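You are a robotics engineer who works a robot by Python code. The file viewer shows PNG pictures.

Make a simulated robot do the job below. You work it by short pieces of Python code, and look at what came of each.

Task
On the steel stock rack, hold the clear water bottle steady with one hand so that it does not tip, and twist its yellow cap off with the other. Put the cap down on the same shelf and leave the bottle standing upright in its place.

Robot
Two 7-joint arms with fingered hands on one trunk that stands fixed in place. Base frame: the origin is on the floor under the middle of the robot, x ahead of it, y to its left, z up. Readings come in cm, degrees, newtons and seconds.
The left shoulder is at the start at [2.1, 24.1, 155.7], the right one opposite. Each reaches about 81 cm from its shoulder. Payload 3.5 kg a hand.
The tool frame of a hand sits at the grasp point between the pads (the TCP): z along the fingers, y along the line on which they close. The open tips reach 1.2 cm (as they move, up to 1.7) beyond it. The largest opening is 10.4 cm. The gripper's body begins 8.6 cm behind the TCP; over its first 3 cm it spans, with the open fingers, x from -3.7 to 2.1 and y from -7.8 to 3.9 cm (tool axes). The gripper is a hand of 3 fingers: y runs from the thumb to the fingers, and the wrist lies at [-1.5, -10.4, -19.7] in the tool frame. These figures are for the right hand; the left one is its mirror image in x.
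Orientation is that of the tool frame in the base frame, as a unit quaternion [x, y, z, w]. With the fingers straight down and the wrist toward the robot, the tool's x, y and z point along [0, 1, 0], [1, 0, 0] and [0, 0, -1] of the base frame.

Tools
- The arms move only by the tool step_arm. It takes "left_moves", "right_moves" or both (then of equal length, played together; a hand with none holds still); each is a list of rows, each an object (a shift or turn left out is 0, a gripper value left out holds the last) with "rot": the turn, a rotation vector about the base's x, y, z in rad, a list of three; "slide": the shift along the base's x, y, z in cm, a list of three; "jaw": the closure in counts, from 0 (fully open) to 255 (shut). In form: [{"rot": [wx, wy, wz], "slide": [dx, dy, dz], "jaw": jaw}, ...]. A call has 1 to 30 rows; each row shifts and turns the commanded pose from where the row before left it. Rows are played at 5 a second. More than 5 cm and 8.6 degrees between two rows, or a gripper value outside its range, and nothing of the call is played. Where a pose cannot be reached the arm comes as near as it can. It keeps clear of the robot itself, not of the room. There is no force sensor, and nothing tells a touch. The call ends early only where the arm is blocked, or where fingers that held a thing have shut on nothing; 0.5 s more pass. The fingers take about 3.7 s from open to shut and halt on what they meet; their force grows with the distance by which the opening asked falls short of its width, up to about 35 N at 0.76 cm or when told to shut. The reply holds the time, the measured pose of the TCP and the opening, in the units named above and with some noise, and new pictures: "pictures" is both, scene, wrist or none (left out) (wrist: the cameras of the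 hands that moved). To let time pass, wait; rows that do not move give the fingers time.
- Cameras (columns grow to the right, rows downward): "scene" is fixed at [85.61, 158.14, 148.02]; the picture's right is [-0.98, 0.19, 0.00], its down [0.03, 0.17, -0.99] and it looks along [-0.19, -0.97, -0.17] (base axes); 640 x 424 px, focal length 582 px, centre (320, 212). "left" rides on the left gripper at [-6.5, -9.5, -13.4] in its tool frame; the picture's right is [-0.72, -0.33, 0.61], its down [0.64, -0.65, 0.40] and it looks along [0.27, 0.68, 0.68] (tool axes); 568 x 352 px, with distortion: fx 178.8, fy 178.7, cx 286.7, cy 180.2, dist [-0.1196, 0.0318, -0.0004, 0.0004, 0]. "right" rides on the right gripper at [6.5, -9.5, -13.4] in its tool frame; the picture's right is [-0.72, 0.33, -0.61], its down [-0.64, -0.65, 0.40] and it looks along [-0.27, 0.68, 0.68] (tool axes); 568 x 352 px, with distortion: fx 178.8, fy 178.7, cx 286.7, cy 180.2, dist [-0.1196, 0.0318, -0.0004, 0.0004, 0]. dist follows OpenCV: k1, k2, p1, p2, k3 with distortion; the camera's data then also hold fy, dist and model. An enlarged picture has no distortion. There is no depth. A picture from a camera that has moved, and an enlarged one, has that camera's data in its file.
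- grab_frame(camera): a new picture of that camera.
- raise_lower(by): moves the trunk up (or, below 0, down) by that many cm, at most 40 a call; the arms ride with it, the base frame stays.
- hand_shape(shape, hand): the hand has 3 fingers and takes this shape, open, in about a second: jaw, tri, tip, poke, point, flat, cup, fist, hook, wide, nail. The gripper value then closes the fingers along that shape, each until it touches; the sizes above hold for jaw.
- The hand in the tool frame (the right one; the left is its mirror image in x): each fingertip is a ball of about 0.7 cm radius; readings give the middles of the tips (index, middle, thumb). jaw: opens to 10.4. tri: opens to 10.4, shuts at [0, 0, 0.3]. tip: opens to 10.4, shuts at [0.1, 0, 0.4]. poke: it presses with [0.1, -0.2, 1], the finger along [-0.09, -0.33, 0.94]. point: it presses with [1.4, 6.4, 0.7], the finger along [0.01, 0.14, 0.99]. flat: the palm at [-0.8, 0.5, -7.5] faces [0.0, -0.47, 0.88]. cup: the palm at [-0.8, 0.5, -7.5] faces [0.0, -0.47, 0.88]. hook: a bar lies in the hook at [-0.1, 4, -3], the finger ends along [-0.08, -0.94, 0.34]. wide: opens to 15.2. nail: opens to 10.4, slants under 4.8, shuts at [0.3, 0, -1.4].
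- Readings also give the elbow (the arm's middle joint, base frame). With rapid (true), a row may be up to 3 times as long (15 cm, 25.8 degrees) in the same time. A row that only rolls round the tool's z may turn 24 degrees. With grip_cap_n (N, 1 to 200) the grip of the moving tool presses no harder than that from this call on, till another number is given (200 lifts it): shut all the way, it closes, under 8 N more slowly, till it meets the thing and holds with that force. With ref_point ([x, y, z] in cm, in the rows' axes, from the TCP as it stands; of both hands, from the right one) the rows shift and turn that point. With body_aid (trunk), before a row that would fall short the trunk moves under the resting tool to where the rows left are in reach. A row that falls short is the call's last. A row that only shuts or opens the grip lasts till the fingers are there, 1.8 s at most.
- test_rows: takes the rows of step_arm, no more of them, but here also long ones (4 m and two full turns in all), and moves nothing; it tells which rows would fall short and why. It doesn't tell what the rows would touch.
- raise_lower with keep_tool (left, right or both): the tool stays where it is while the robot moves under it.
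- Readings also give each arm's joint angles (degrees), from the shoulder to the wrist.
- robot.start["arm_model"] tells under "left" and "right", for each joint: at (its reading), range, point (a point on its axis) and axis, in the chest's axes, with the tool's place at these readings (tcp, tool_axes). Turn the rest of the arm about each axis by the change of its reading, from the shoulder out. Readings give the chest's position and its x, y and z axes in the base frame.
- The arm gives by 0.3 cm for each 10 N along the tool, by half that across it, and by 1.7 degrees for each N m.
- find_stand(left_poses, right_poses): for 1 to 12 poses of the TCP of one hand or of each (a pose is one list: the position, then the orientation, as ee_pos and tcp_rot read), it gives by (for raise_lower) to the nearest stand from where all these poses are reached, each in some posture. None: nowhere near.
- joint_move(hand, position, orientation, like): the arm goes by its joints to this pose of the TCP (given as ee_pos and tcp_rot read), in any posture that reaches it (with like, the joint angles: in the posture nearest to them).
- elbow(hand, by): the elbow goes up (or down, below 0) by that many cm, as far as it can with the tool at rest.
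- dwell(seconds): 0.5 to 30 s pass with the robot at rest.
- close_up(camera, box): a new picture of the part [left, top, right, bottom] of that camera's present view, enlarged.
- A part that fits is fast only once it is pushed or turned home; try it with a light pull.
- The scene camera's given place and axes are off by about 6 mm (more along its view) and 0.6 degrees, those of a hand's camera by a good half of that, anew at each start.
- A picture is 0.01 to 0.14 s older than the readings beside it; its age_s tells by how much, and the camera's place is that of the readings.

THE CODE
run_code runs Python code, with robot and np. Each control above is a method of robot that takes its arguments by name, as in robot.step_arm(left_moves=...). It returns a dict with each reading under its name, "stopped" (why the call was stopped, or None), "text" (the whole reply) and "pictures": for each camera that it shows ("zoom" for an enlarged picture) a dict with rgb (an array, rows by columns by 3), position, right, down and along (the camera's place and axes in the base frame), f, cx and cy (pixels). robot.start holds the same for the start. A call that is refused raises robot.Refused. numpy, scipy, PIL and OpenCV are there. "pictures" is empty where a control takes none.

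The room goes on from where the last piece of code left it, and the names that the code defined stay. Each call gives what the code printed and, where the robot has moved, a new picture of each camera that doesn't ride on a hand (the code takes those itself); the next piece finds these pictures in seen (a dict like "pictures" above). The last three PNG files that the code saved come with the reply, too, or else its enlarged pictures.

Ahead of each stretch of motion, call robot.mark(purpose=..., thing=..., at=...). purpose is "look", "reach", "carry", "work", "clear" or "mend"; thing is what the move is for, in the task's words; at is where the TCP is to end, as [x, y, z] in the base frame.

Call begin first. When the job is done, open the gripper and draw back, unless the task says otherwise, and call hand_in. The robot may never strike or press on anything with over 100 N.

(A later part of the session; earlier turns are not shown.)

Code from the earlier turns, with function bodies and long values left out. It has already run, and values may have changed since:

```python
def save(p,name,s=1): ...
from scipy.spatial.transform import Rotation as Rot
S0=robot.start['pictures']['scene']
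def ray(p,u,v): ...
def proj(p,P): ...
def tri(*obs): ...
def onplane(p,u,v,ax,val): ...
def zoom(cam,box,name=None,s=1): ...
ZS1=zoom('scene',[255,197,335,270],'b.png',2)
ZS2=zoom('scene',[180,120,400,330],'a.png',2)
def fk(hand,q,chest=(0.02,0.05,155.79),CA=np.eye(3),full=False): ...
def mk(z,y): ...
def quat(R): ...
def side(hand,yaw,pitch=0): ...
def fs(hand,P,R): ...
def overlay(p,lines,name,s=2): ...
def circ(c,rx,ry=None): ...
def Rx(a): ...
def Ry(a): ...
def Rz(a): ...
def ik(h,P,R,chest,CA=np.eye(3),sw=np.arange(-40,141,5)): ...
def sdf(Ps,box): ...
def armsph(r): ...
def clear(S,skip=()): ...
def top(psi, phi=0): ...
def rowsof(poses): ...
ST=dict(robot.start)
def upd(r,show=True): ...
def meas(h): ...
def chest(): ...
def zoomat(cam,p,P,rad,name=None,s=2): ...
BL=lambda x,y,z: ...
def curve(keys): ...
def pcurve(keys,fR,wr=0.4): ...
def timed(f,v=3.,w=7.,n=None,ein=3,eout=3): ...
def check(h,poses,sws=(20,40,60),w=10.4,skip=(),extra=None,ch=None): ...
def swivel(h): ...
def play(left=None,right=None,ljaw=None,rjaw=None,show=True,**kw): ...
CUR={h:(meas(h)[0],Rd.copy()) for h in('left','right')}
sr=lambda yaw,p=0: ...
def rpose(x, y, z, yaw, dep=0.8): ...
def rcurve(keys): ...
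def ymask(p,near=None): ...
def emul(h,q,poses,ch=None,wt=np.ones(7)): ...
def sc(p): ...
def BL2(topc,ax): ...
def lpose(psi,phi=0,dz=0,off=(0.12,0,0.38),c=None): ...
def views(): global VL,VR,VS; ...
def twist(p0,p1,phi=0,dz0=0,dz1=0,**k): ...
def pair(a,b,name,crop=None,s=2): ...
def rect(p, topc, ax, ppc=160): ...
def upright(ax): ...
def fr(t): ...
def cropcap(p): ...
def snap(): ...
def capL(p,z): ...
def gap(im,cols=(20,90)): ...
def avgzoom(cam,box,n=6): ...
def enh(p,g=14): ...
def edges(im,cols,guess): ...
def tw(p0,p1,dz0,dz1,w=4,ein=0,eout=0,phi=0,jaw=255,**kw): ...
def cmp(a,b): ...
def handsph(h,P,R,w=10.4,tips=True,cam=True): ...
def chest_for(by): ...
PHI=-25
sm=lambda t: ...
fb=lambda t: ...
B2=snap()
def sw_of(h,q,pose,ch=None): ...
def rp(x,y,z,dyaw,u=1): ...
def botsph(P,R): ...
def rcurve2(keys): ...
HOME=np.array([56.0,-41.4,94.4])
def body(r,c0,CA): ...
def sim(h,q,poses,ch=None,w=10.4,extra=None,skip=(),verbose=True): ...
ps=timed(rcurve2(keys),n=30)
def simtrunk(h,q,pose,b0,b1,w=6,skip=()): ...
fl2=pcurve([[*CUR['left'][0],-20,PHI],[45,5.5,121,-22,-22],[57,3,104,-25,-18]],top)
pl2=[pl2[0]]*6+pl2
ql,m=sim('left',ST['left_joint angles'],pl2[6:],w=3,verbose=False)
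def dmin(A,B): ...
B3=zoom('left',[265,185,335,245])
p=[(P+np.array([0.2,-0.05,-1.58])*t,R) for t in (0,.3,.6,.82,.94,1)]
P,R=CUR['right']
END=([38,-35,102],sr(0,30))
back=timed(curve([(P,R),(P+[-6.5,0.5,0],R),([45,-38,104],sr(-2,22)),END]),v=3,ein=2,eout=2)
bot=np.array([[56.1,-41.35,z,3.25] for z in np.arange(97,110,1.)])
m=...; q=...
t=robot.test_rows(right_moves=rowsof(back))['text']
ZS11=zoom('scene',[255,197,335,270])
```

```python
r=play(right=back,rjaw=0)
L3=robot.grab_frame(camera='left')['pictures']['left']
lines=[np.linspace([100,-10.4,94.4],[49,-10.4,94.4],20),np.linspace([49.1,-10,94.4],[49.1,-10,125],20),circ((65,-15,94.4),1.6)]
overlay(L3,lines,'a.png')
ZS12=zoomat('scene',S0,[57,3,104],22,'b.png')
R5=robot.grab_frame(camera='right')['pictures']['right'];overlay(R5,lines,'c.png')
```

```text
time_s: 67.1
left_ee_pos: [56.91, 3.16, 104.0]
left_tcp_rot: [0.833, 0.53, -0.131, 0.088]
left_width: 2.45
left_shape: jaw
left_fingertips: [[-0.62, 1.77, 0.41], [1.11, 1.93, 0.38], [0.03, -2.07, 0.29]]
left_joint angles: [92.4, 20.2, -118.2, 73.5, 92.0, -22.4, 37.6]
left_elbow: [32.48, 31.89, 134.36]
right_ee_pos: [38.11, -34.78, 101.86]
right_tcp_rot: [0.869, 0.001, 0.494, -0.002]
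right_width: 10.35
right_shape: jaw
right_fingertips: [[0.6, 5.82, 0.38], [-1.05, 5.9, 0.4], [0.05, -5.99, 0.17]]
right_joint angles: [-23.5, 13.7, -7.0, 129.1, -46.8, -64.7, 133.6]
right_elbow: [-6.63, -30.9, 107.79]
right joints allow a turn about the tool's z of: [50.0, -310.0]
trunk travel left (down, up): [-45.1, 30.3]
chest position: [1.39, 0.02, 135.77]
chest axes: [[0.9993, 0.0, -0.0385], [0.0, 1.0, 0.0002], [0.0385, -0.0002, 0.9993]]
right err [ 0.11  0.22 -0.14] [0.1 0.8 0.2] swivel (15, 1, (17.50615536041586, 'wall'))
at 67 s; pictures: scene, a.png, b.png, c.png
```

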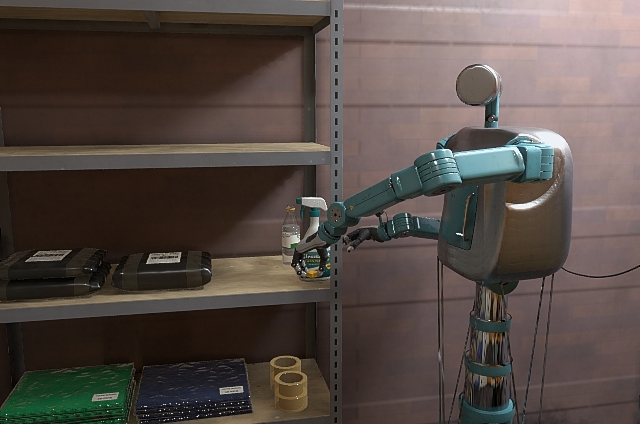

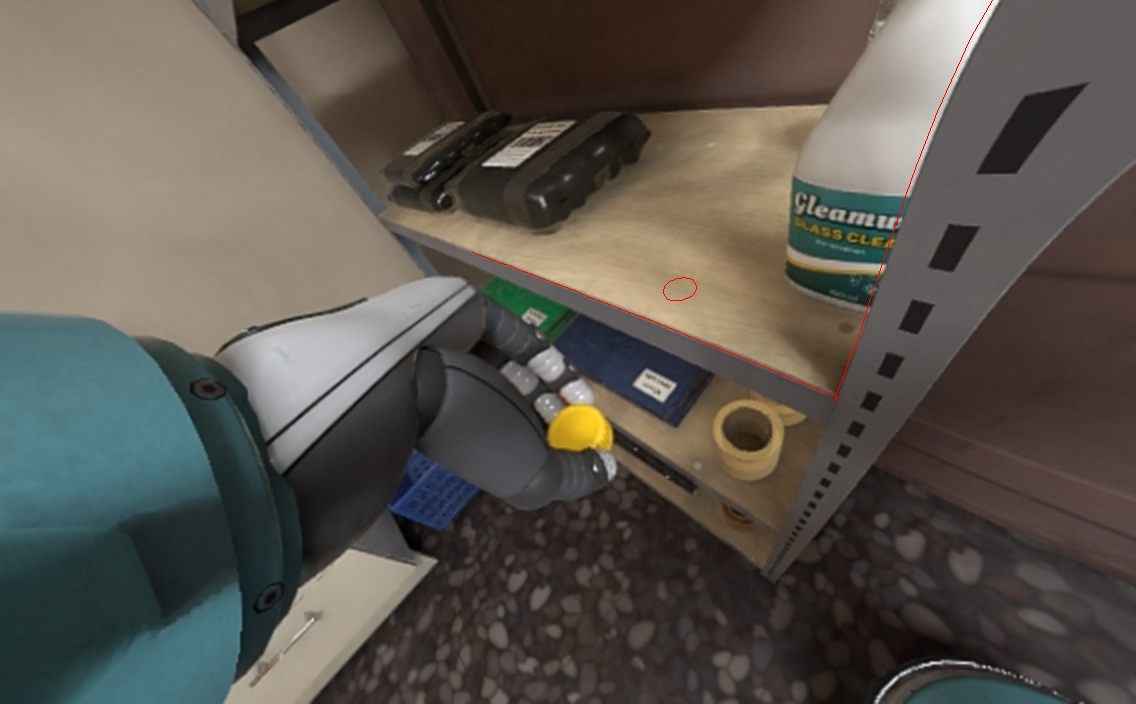

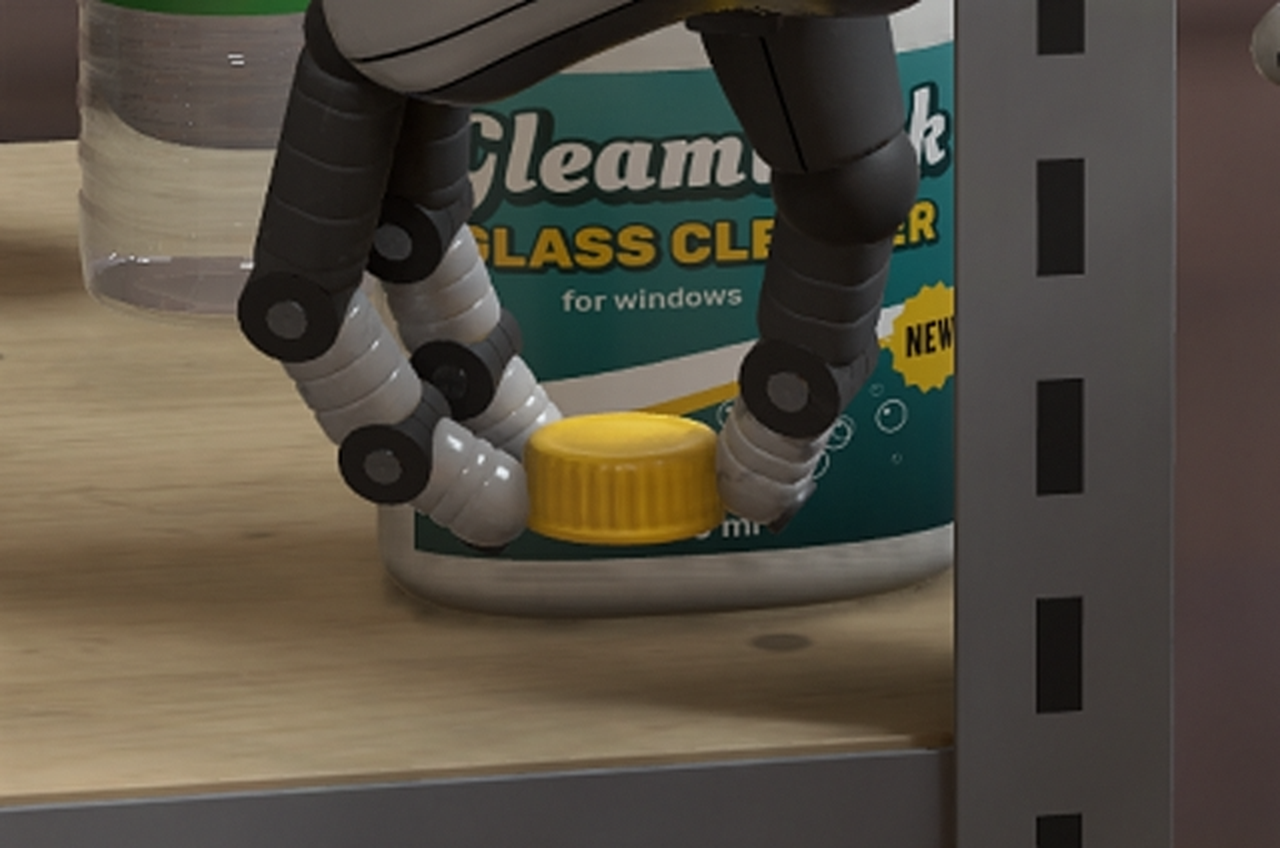

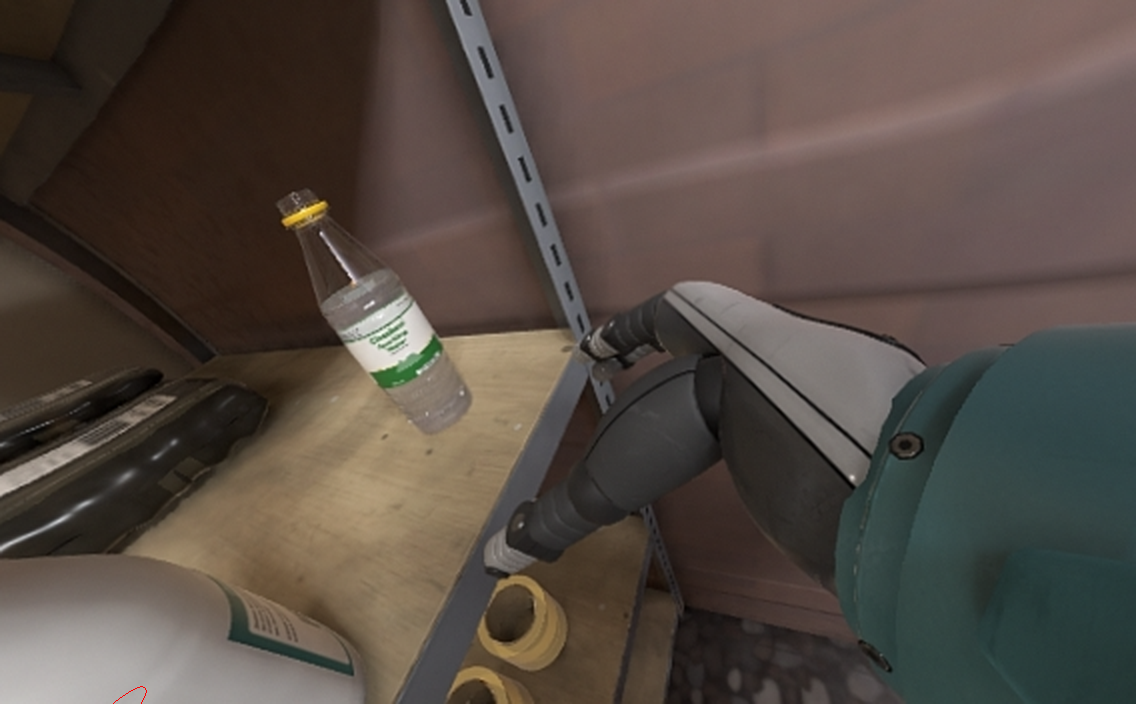

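```python
ql2=simtrunk('left',np.array(ST['left_joint angles']),CUR['left'],-20,-60,w=3)
robot.mark(purpose='carry',thing='yellow cap',at=[65,-15,95.8])
r=upd(robot.raise_lower(by=-40,keep_tool='left'));print(swivel('left'),swivel('right'))
```

```text
left -30.0 [ 103.   23. -114.   79.   99.  -33.   36.] [ 32.  34. 130.] {'arm post1': 19.3, 'hand post1': 13.7, 'body': 9.4, 'mg': 33.2}
left -40.0 [ 111.   24. -108.   78.  106.  -44.   32.] [ 31.  34. 124.] {'arm post1': 19.3, 'hand post1': 13.7, 'body': 9.2, 'mg': 39.0}
left -50.0 [ 124.   25. -102.   77.  112.  -55.   33.] [ 31.  34. 119.] {'arm post1': 19.3, 'hand post1': 13.7, 'body': 9.0, 'mg': 44.5}
left -60.0 [147.  28. -95.  84. 115. -67.  41.] [ 35.  36. 113.] {'arm post1': 19.5, 'hand post1': 13.7, 'body': 9.8, 'mg': 23.1}
time_s: 73.7
left_ee_pos: [56.92, 3.16, 104.08]
left_tcp_rot: [0.832, 0.531, -0.134, 0.085]
left_width: 2.45
left_shape: jaw
left_fingertips: [[-0.62, 1.77, 0.41], [1.11, 1.93, 0.38], [0.03, -2.07, 0.29]]
left_joint angles: [155.5, 30.7, -94.6, 90.9, 115.2, -66.7, 45.9]
left_elbow: [36.95, 37.08, 113.41]
right_ee_pos: [38.09, -34.97, 61.82]
right_tcp_rot: [0.868, 0.001, 0.496, -0.001]
right_width: 10.35
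right_shape: jaw
right_fingertips: [[0.6, 5.82, 0.38], [-1.05, 5.9, 0.4], [0.05, -5.99, 0.17]]
right_joint angles: [-32.0, 12.5, -4.7, 141.3, -61.1, -54.9, 149.6]
right_elbow: [-6.58, -30.73, 76.07]
trunk travel left (down, up): [-5.1, 70.3]
chest position: [14.5, -0.05, 95.86]
chest axes: [[0.9154, 0.0, -0.4026], [0.0, 1.0, 0.0], [0.4026, 0.0, 0.9154]]
(94, 1, (19.797066290222624, 'post1')) (13, 1, (17.871737686146155, 'wall'))
at 74 s; pictures: scene
```

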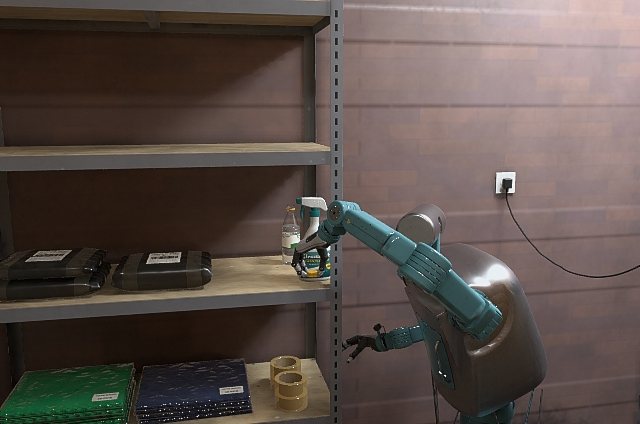

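```python
CUR['left']=(np.array([56.93,3.16,104.04]),CUR['left'][1])
for x,y,psi in ((66,-15.5,-25),(67,-16,-25),(68,-16,-25),(68,-16,-15),(69,-16,-20)):
    pp=timed(curve([CUR['left'],([x-2,-6,101],top(psi,-17)),([x,y,96.8],top(psi,-17))]),v=3,ein=2,eout=3)
    q,m=sim('left',ST['left_joint angles'],pp,w=5,skip=('shelf',),verbose=False);print(x,y,psi,q.round(0),m,robot.test_rows(left_moves=rowsof(pp+[(pp[-1][0]-[0,0,1.3],pp[-1][1])]))['text'].split('\n')[0])
```

```text
66 -15.5 -25 [142.  -9. -98.  46. 112. -61.  38.] {'arm post1': 6.1, 'hand post1': 3.9, 'body': 1.7, 'mg': 14.1, 'hand sprayn': 3.4} every row is in reach
67 -16 -25 [141. -12. -97.  39. 112. -63.  34.] {'arm post1': 6.8, 'hand post1': 4.9, 'body': 0.8, 'mg': 10.5, 'hand sprayn': 3.1} every row is in reach
68 -16 -25 [140. -16. -97.  31. 113. -64.  29.] {'arm post1': 7.8, 'hand post1': 5.9, 'body': 0.0, 'mg': 7.4, 'hand sprayh': 3.3} every row is in reach
68 -16 -15 [ 143.  -14. -101.   38.  109.  -63.   46.] {'arm post1': 5.7, 'hand post1': 5.1, 'body': 0.4, 'mg': 8.6, 'hand sprayh': 1.5} every row is in reach
69 -16 -20 [140. -18. -98.  26. 112. -65.  32.] {'arm post1': 7.1, 'hand post1': 6.4, 'body': -0.6, 'mg': 4.6, 'hand sprayh': 2.5} every row is in reach
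at 74 s; pictures: scene
```

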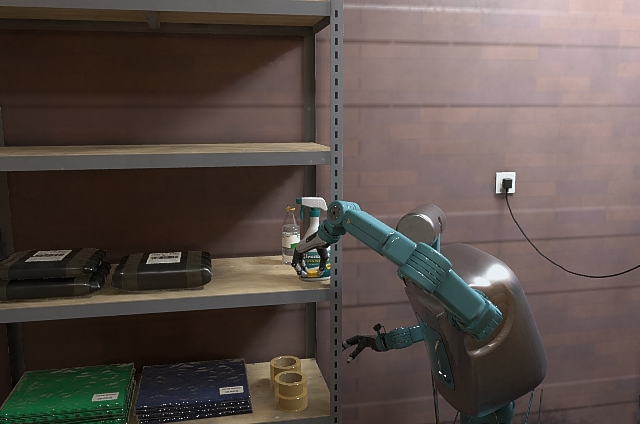

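```python
x,y,psi=66.5,-15.7,-30
pp=timed(curve([CUR['left'],([x-2,-6,101],top(psi,-17)),([x,y,96.8],top(psi,-17))]),v=3,ein=2,eout=3)
q,m=sim('left',ST['left_joint angles'],pp,w=5,skip=('shelf',),verbose=False);print(m)
t=robot.test_rows(left_moves=rowsof(pp))['text'];assert 'every row' in t,t
robot.mark(purpose='carry',thing='yellow cap',at=[x,y,95.8])
r=play(left=pp,ljaw=255)
ZS13=zoomat('scene',S0,[x,y,96.5],20,'a.png');ZL7=zoom('left',[220,130,420,290],'b.png',2)
L4=robot.grab_frame(camera='left')['pictures']['left'];overlay(L4,lines[:2],'c.png')
```

```text
{'arm post1': 7.5, 'hand post1': 4.8, 'body': 1.1, 'mg': 11.7, 'hand sprayn': 4.1}
time_s: 76.2
left_ee_pos: [66.42, -15.87, 96.71]
left_tcp_rot: [0.857, 0.494, -0.127, 0.072]
left_width: 2.45
left_shape: jaw
left_fingertips: [[-0.57, 1.67, 0.4], [1.11, 1.93, 0.38], [-0.07, -2.05, 0.38]]
left_joint angles: [139.1, -12.0, -91.9, 37.8, 110.4, -64.9, 27.9]
left_elbow: [42.51, 15.27, 107.0]
right_ee_pos: [38.09, -34.96, 61.79]
right_tcp_rot: [0.869, 0.0, 0.495, -0.002]
right_width: 10.35
right_shape: jaw
right_fingertips: [[0.6, 5.82, 0.38], [-1.05, 5.9, 0.4], [0.05, -5.99, 0.17]]
right_joint angles: [-32.1, 12.5, -4.7, 141.6, -61.0, -54.9, 149.4]
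right_elbow: [-6.58, -30.73, 76.07]
left joints allow a turn about the tool's z of: [30.0, -20.0]
trunk travel left (down, up): [-5.1, 70.3]
chest position: [14.65, 0.04, 95.71]
chest axes: [[0.9145, 0.0, -0.4046], [0.0, 1.0, 0.0], [0.4046, 0.0, 0.9145]]
left err [-0.08 -0.17 -0.09] [ 0.2 -0.  -0.1] swivel (92, 1, (7.38712409892397, 'post1'))
at 76 s; pictures: scene, a.png, b.png, c.png
```

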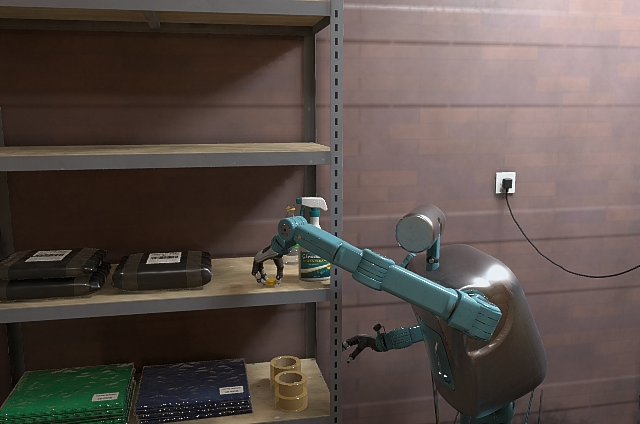

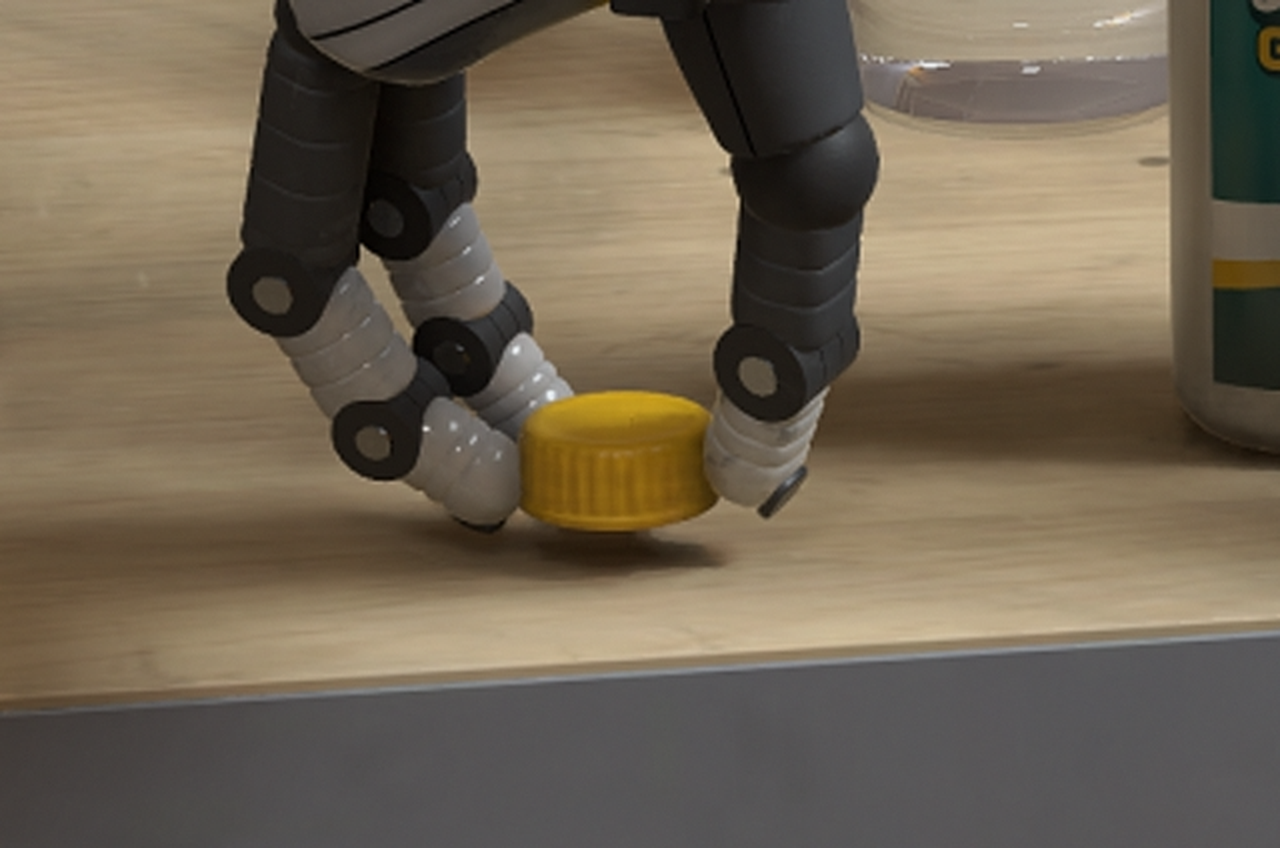

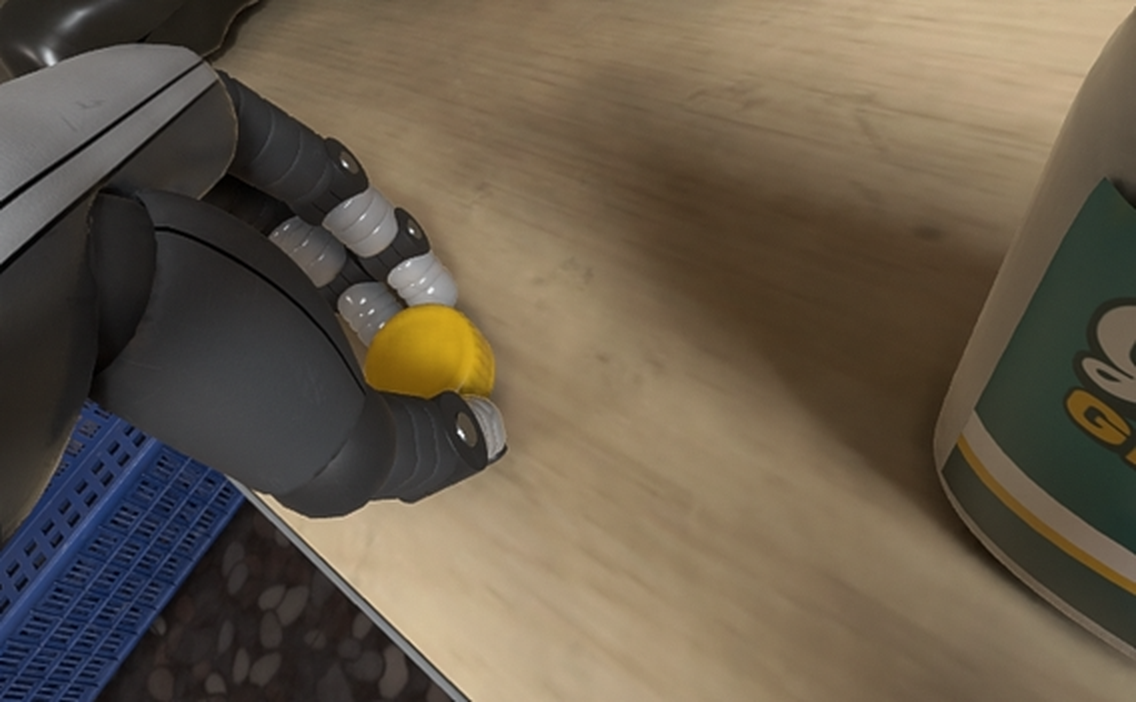

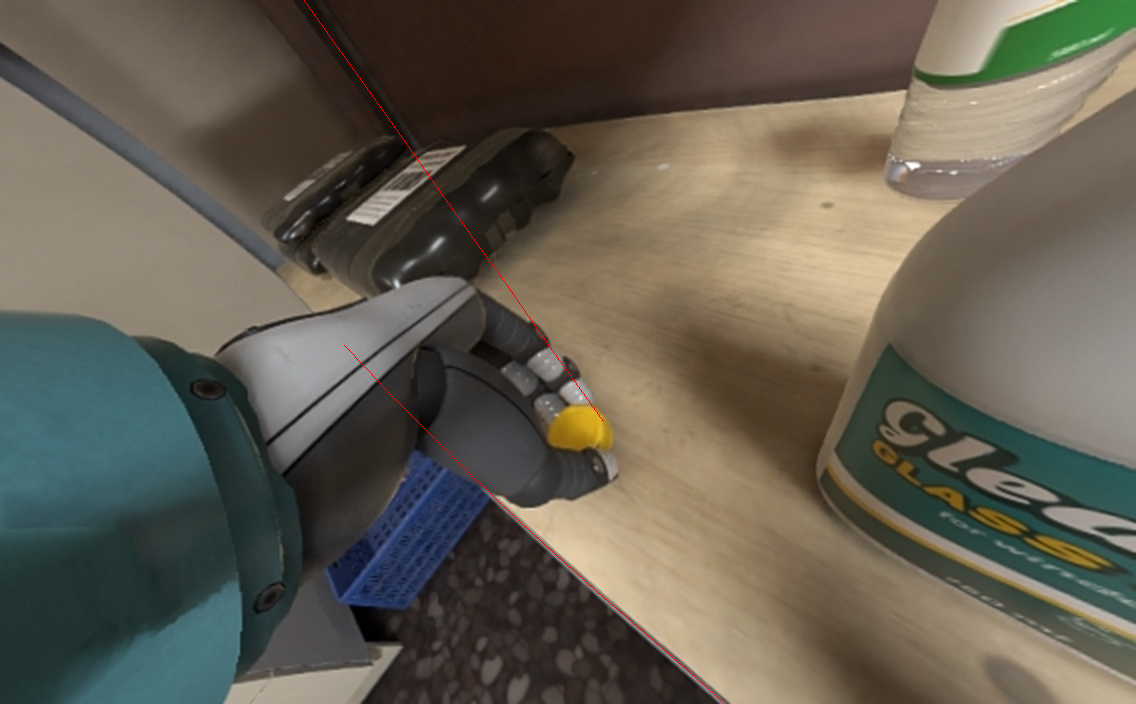

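```python
for z in (94,94.2,94.4,94.6): print(z,onplane(sc(ZS13),620/2,660/2,2,z),onplane(ZL7,470/2,695/2,2,z))
ct=tri((sc(ZS13),618/2,418/2),(ZL7,420/2,352/2));print('cap top',ct)
P,R=meas('left');tips=np.array(ST['left_fingertips'])@R.T+P;print(tips)
print('mid nail',onplane(sc(ZS13),488/2,531/2,1,tips[1][1]),'cap bottom',onplane(sc(ZS13),620/2,501/2,1,ct[0][1]))
print('spot',tri((sc(ZS12),780/2,642/2),(L4,1020/2,680/2),(L3,846/2,328/2)))
```

```text
94 [ 66.53 -12.78  94.  ] [ 62.46 -10.51  94.  ]
94.2 [ 66.6  -12.14  94.2 ] [ 62.39 -10.54  94.2 ]
94.4 [ 66.67 -11.51  94.4 ] [ 62.33 -10.57  94.4 ]
94.6 [ 66.75 -10.88  94.6 ] [ 62.27 -10.6   94.6 ]
cap top (array([ 66.37, -15.71,  97.11]), [0.22, 0.22])
[[ 67.53286792 -17.2793101   96.48825683]
 [ 68.56641482 -16.0126706   96.0215608 ]
 [ 64.55711678 -14.99460515  96.37066247]]
mid nail [ 68.2  -16.01  95.18] cap bottom [ 66.17 -15.71  95.63]
spot (array([ 50.59, -16.33,  94.74]), [0.28, 0.18, 0.23])
at 76 s; pictures: none, as the robot has not moved
```

```python
P,R=CUR['left'];R2_=Rot.from_rotvec(np.radians(2.5)*np.array([-.5,-.866,0])).as_matrix()@R
f=curve([(P,R),(P+[0,0,-0.78],R2_)])
r=play(left=[f(t) for t in (0,.4,.72,.9,1)],ljaw=255,show=False);print(ST['left_ee_pos'],ST['left_fingertips'],ST['left_width'])
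ZS14=zoomat('scene',S0,[x,y,96.5],20,'a.png');ZL8=zoom('left',[220,130,420,290],'b.png',2)
```

```text
left err [-0.08 -0.2   0.08] [-0.  -0.3  0.1] swivel (94, 1, (6.818168079301146, 'post1'))
[66.42, -15.9, 96.1] [[-0.63, 1.81, 0.39], [1.06, 1.88, 0.27], [-0.07, -2.05, 0.38]] 2.49
at 77 s; pictures: scene, a.png, b.png
```

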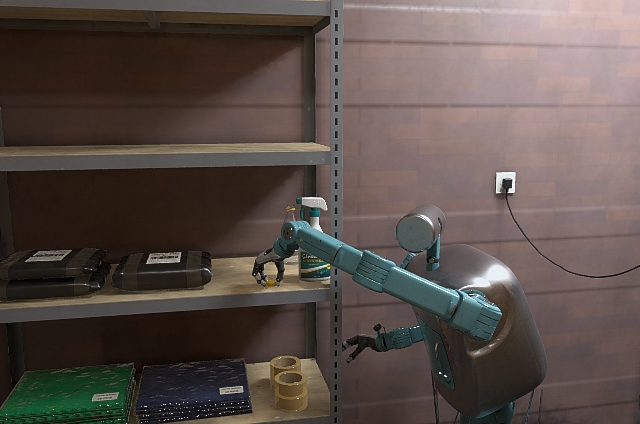

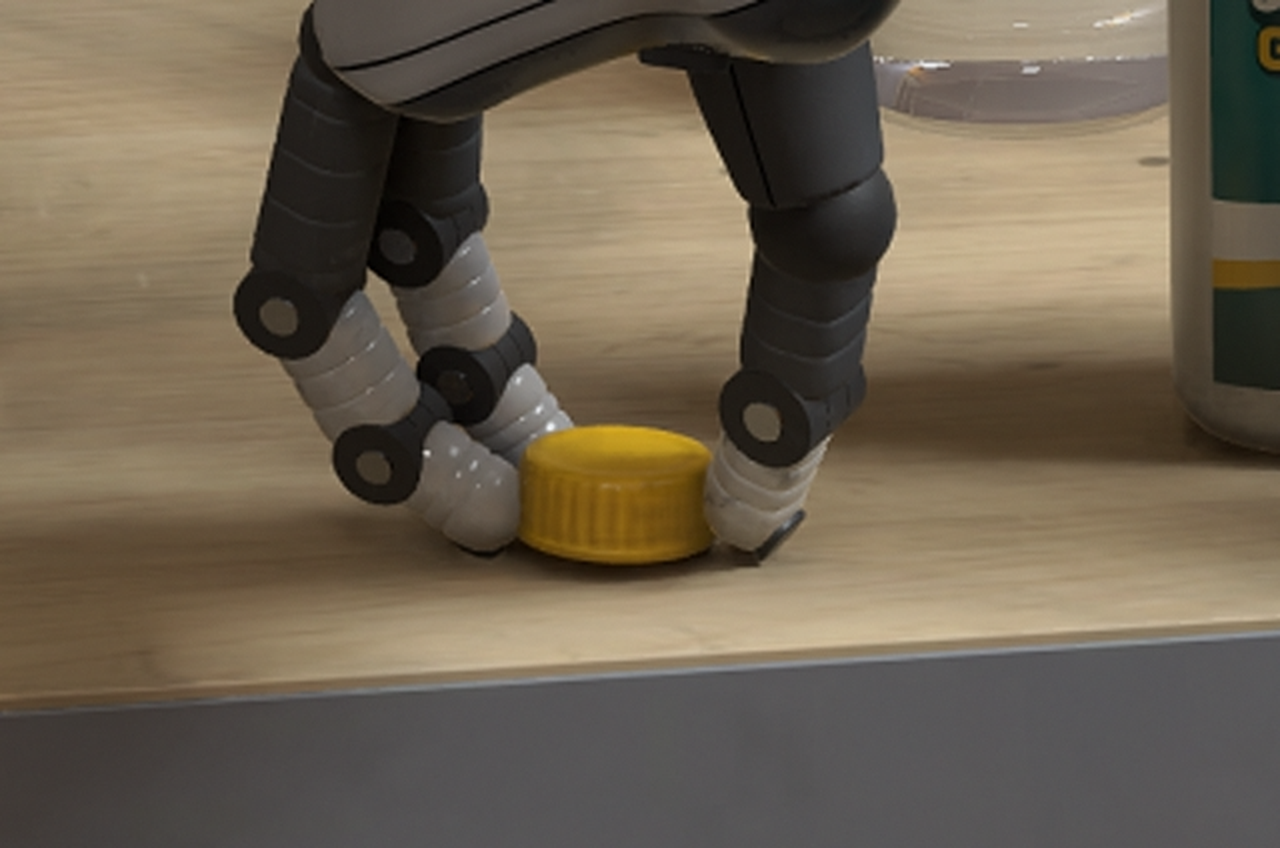

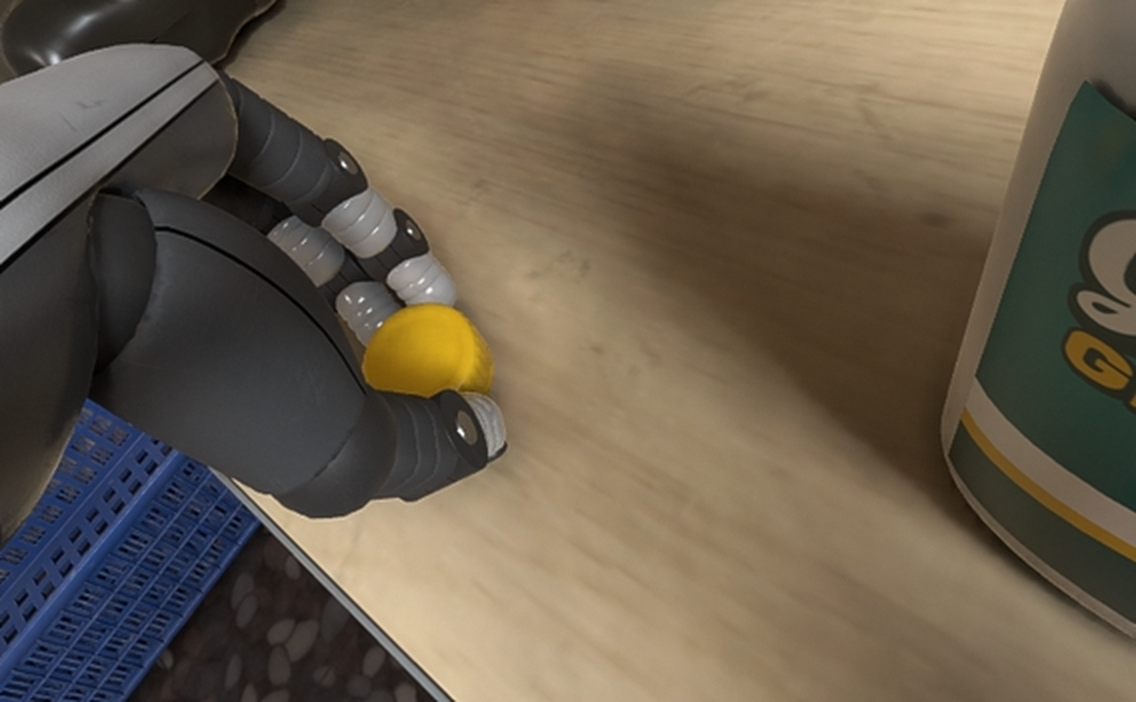

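```python
P,R=CUR['left']
out=timed(curve([(P,R),(P+[0,1,3],R),([65,-6,102],top(-30,-17)),([59,4,103],top(-30,-17))]),v=3,ein=2,eout=2)
q,m=sim('left',ST['left_joint angles'],out,w=10,skip=('shelf',),verbose=False);print(m)
t=robot.test_rows(left_moves=rowsof(out))['text'];assert 'every row' in t,t
robot.mark(purpose='clear',thing='yellow cap',at=[59,4,103])
r=play(left=[out[0]]+out,ljaw=np.r_[135,np.linspace(125,0,len(out)-1)])
ZS15=zoomat('scene',S0,[x,y,96.5],20,'a.png')
ZF=zoom('scene',[180,120,400,330]);pair(ZS2,ZF,'b.png',(100,460),2)
L5=robot.grab_frame(camera='left')['pictures']['left'];save(L5,'c.png',2)
```

```text
{'arm post1': 7.2, 'hand post1': 4.3, 'body': 1.8, 'mg': 14.8}
time_s: 81.4
left_ee_pos: [59.03, 3.93, 102.92]
left_tcp_rot: [0.855, 0.497, -0.127, 0.074]
left_width: 9.86
left_shape: jaw
left_fingertips: [[-0.6, 6.0, 0.23], [1.11, 5.9, 0.38], [-0.04, -5.94, 0.22]]
left_joint angles: [148.4, 30.2, -88.5, 85.9, 112.6, -70.4, 37.4]
left_elbow: [38.92, 36.74, 110.51]
right_ee_pos: [38.09, -34.96, 61.78]
right_tcp_rot: [0.869, 0.001, 0.494, -0.001]
right_width: 10.35
right_shape: jaw
right_fingertips: [[0.6, 5.82, 0.38], [-1.05, 5.9, 0.4], [0.05, -5.99, 0.17]]
right_joint angles: [-32.1, 12.5, -4.7, 141.4, -61.0, -54.9, 149.5]
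right_elbow: [-6.58, -30.73, 76.07]
left joints allow a turn about the tool's z of: [90.0, -100.0]
trunk travel left (down, up): [-5.1, 70.3]
chest position: [14.63, 0.03, 95.65]
chest axes: [[0.9149, 0.0, -0.4037], [0.0, 1.0, 0.0], [0.4037, 0.0001, 0.9149]]
left err [ 0.03 -0.07 -0.08] [ 0.1 -0.1  0.3] swivel (89, 1, (20.76390983617936, 'post1'))
at 81 s; pictures: scene, a.png, b.png, c.png
```

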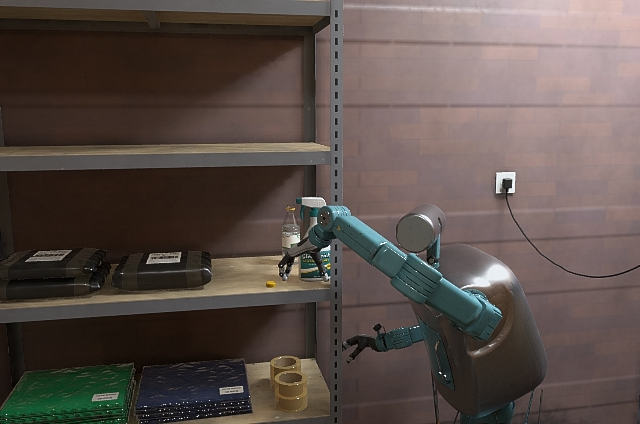

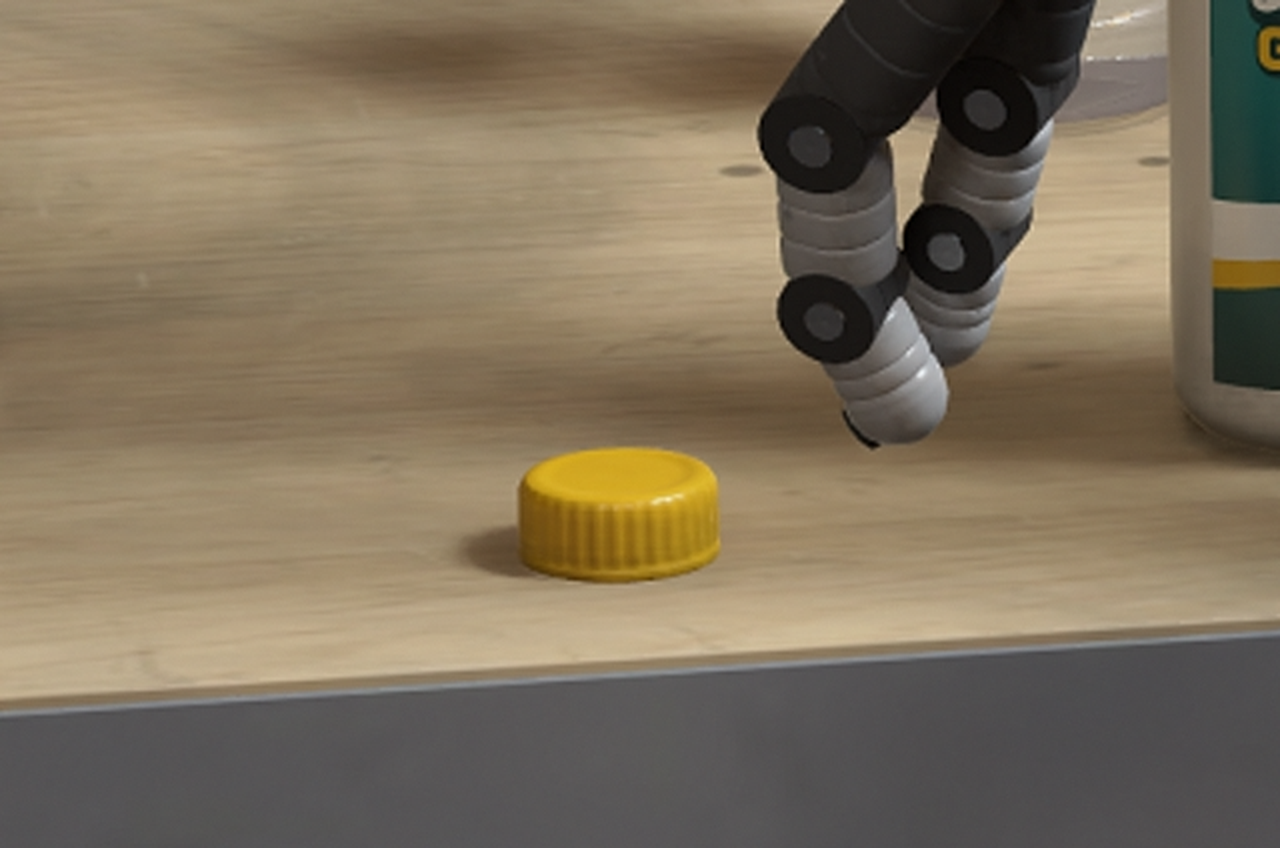

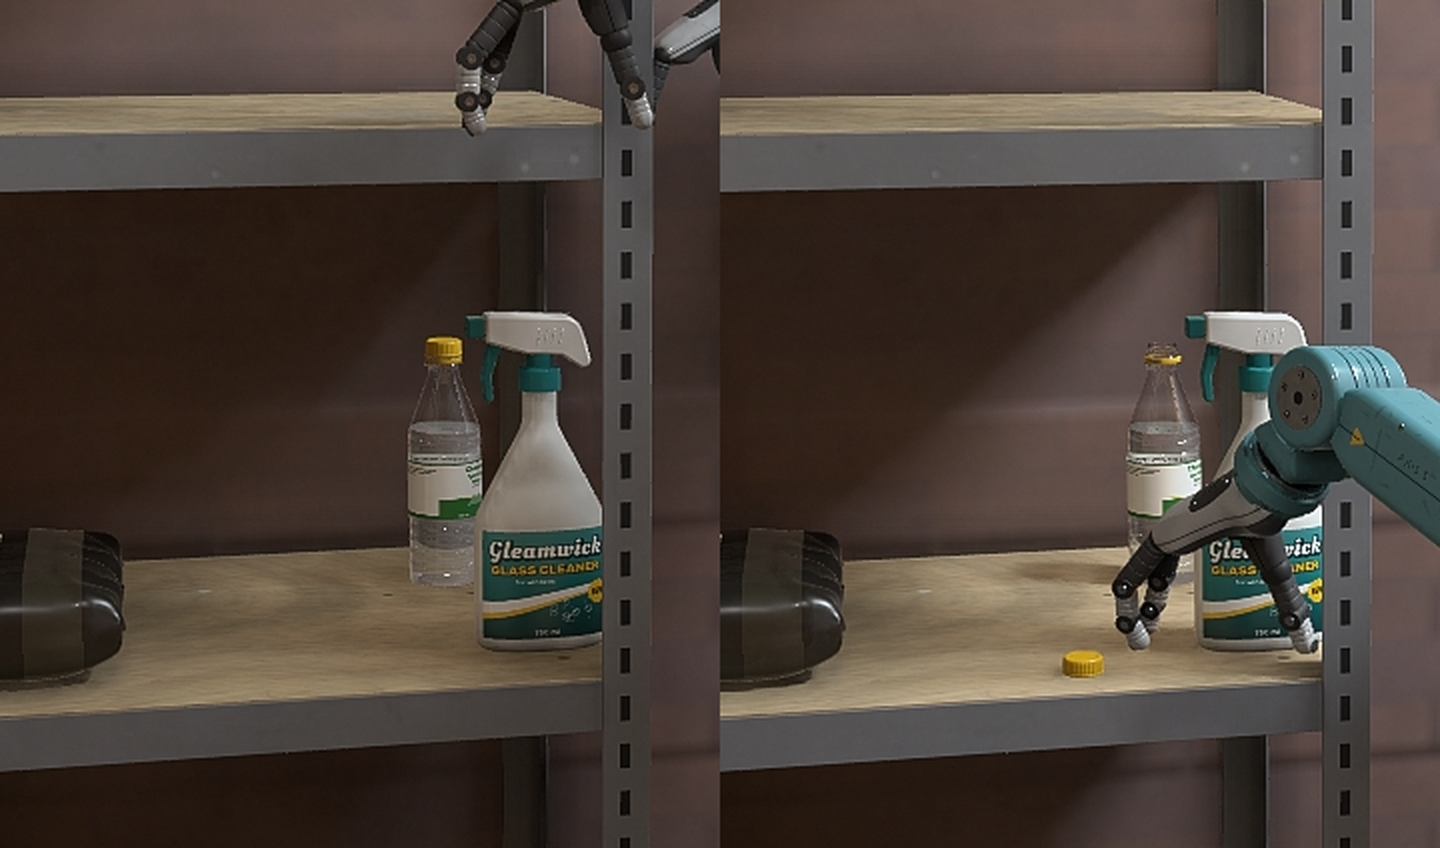

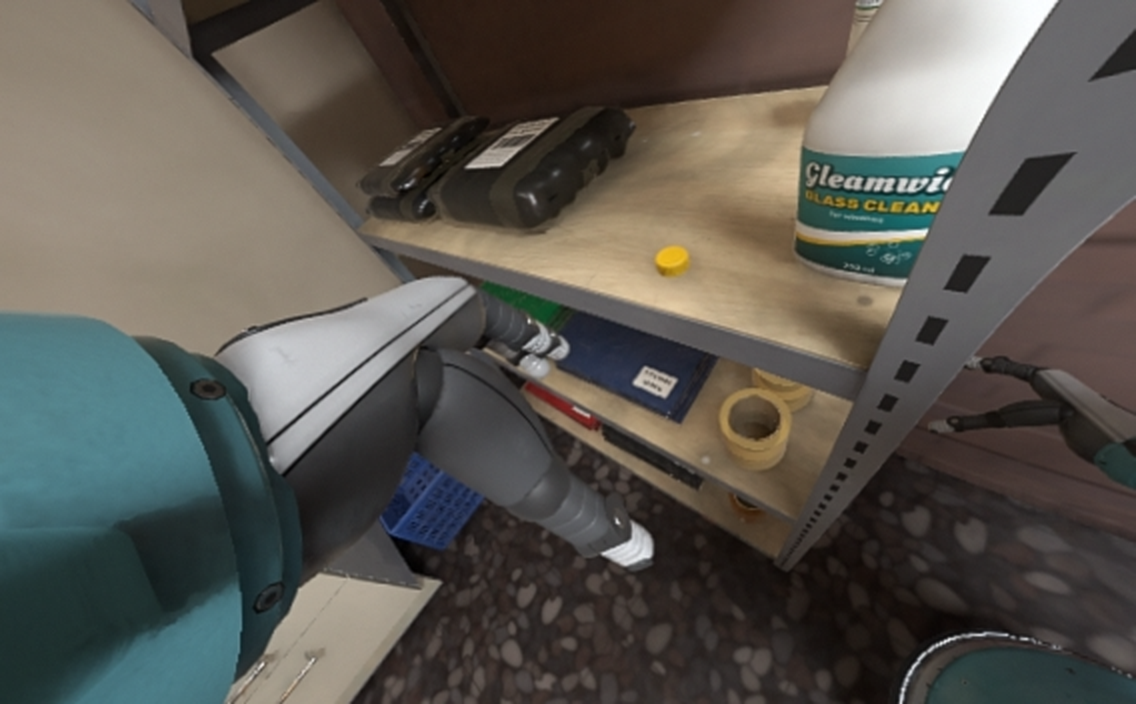

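Request:
hand_in()

```text
Handed in.
```

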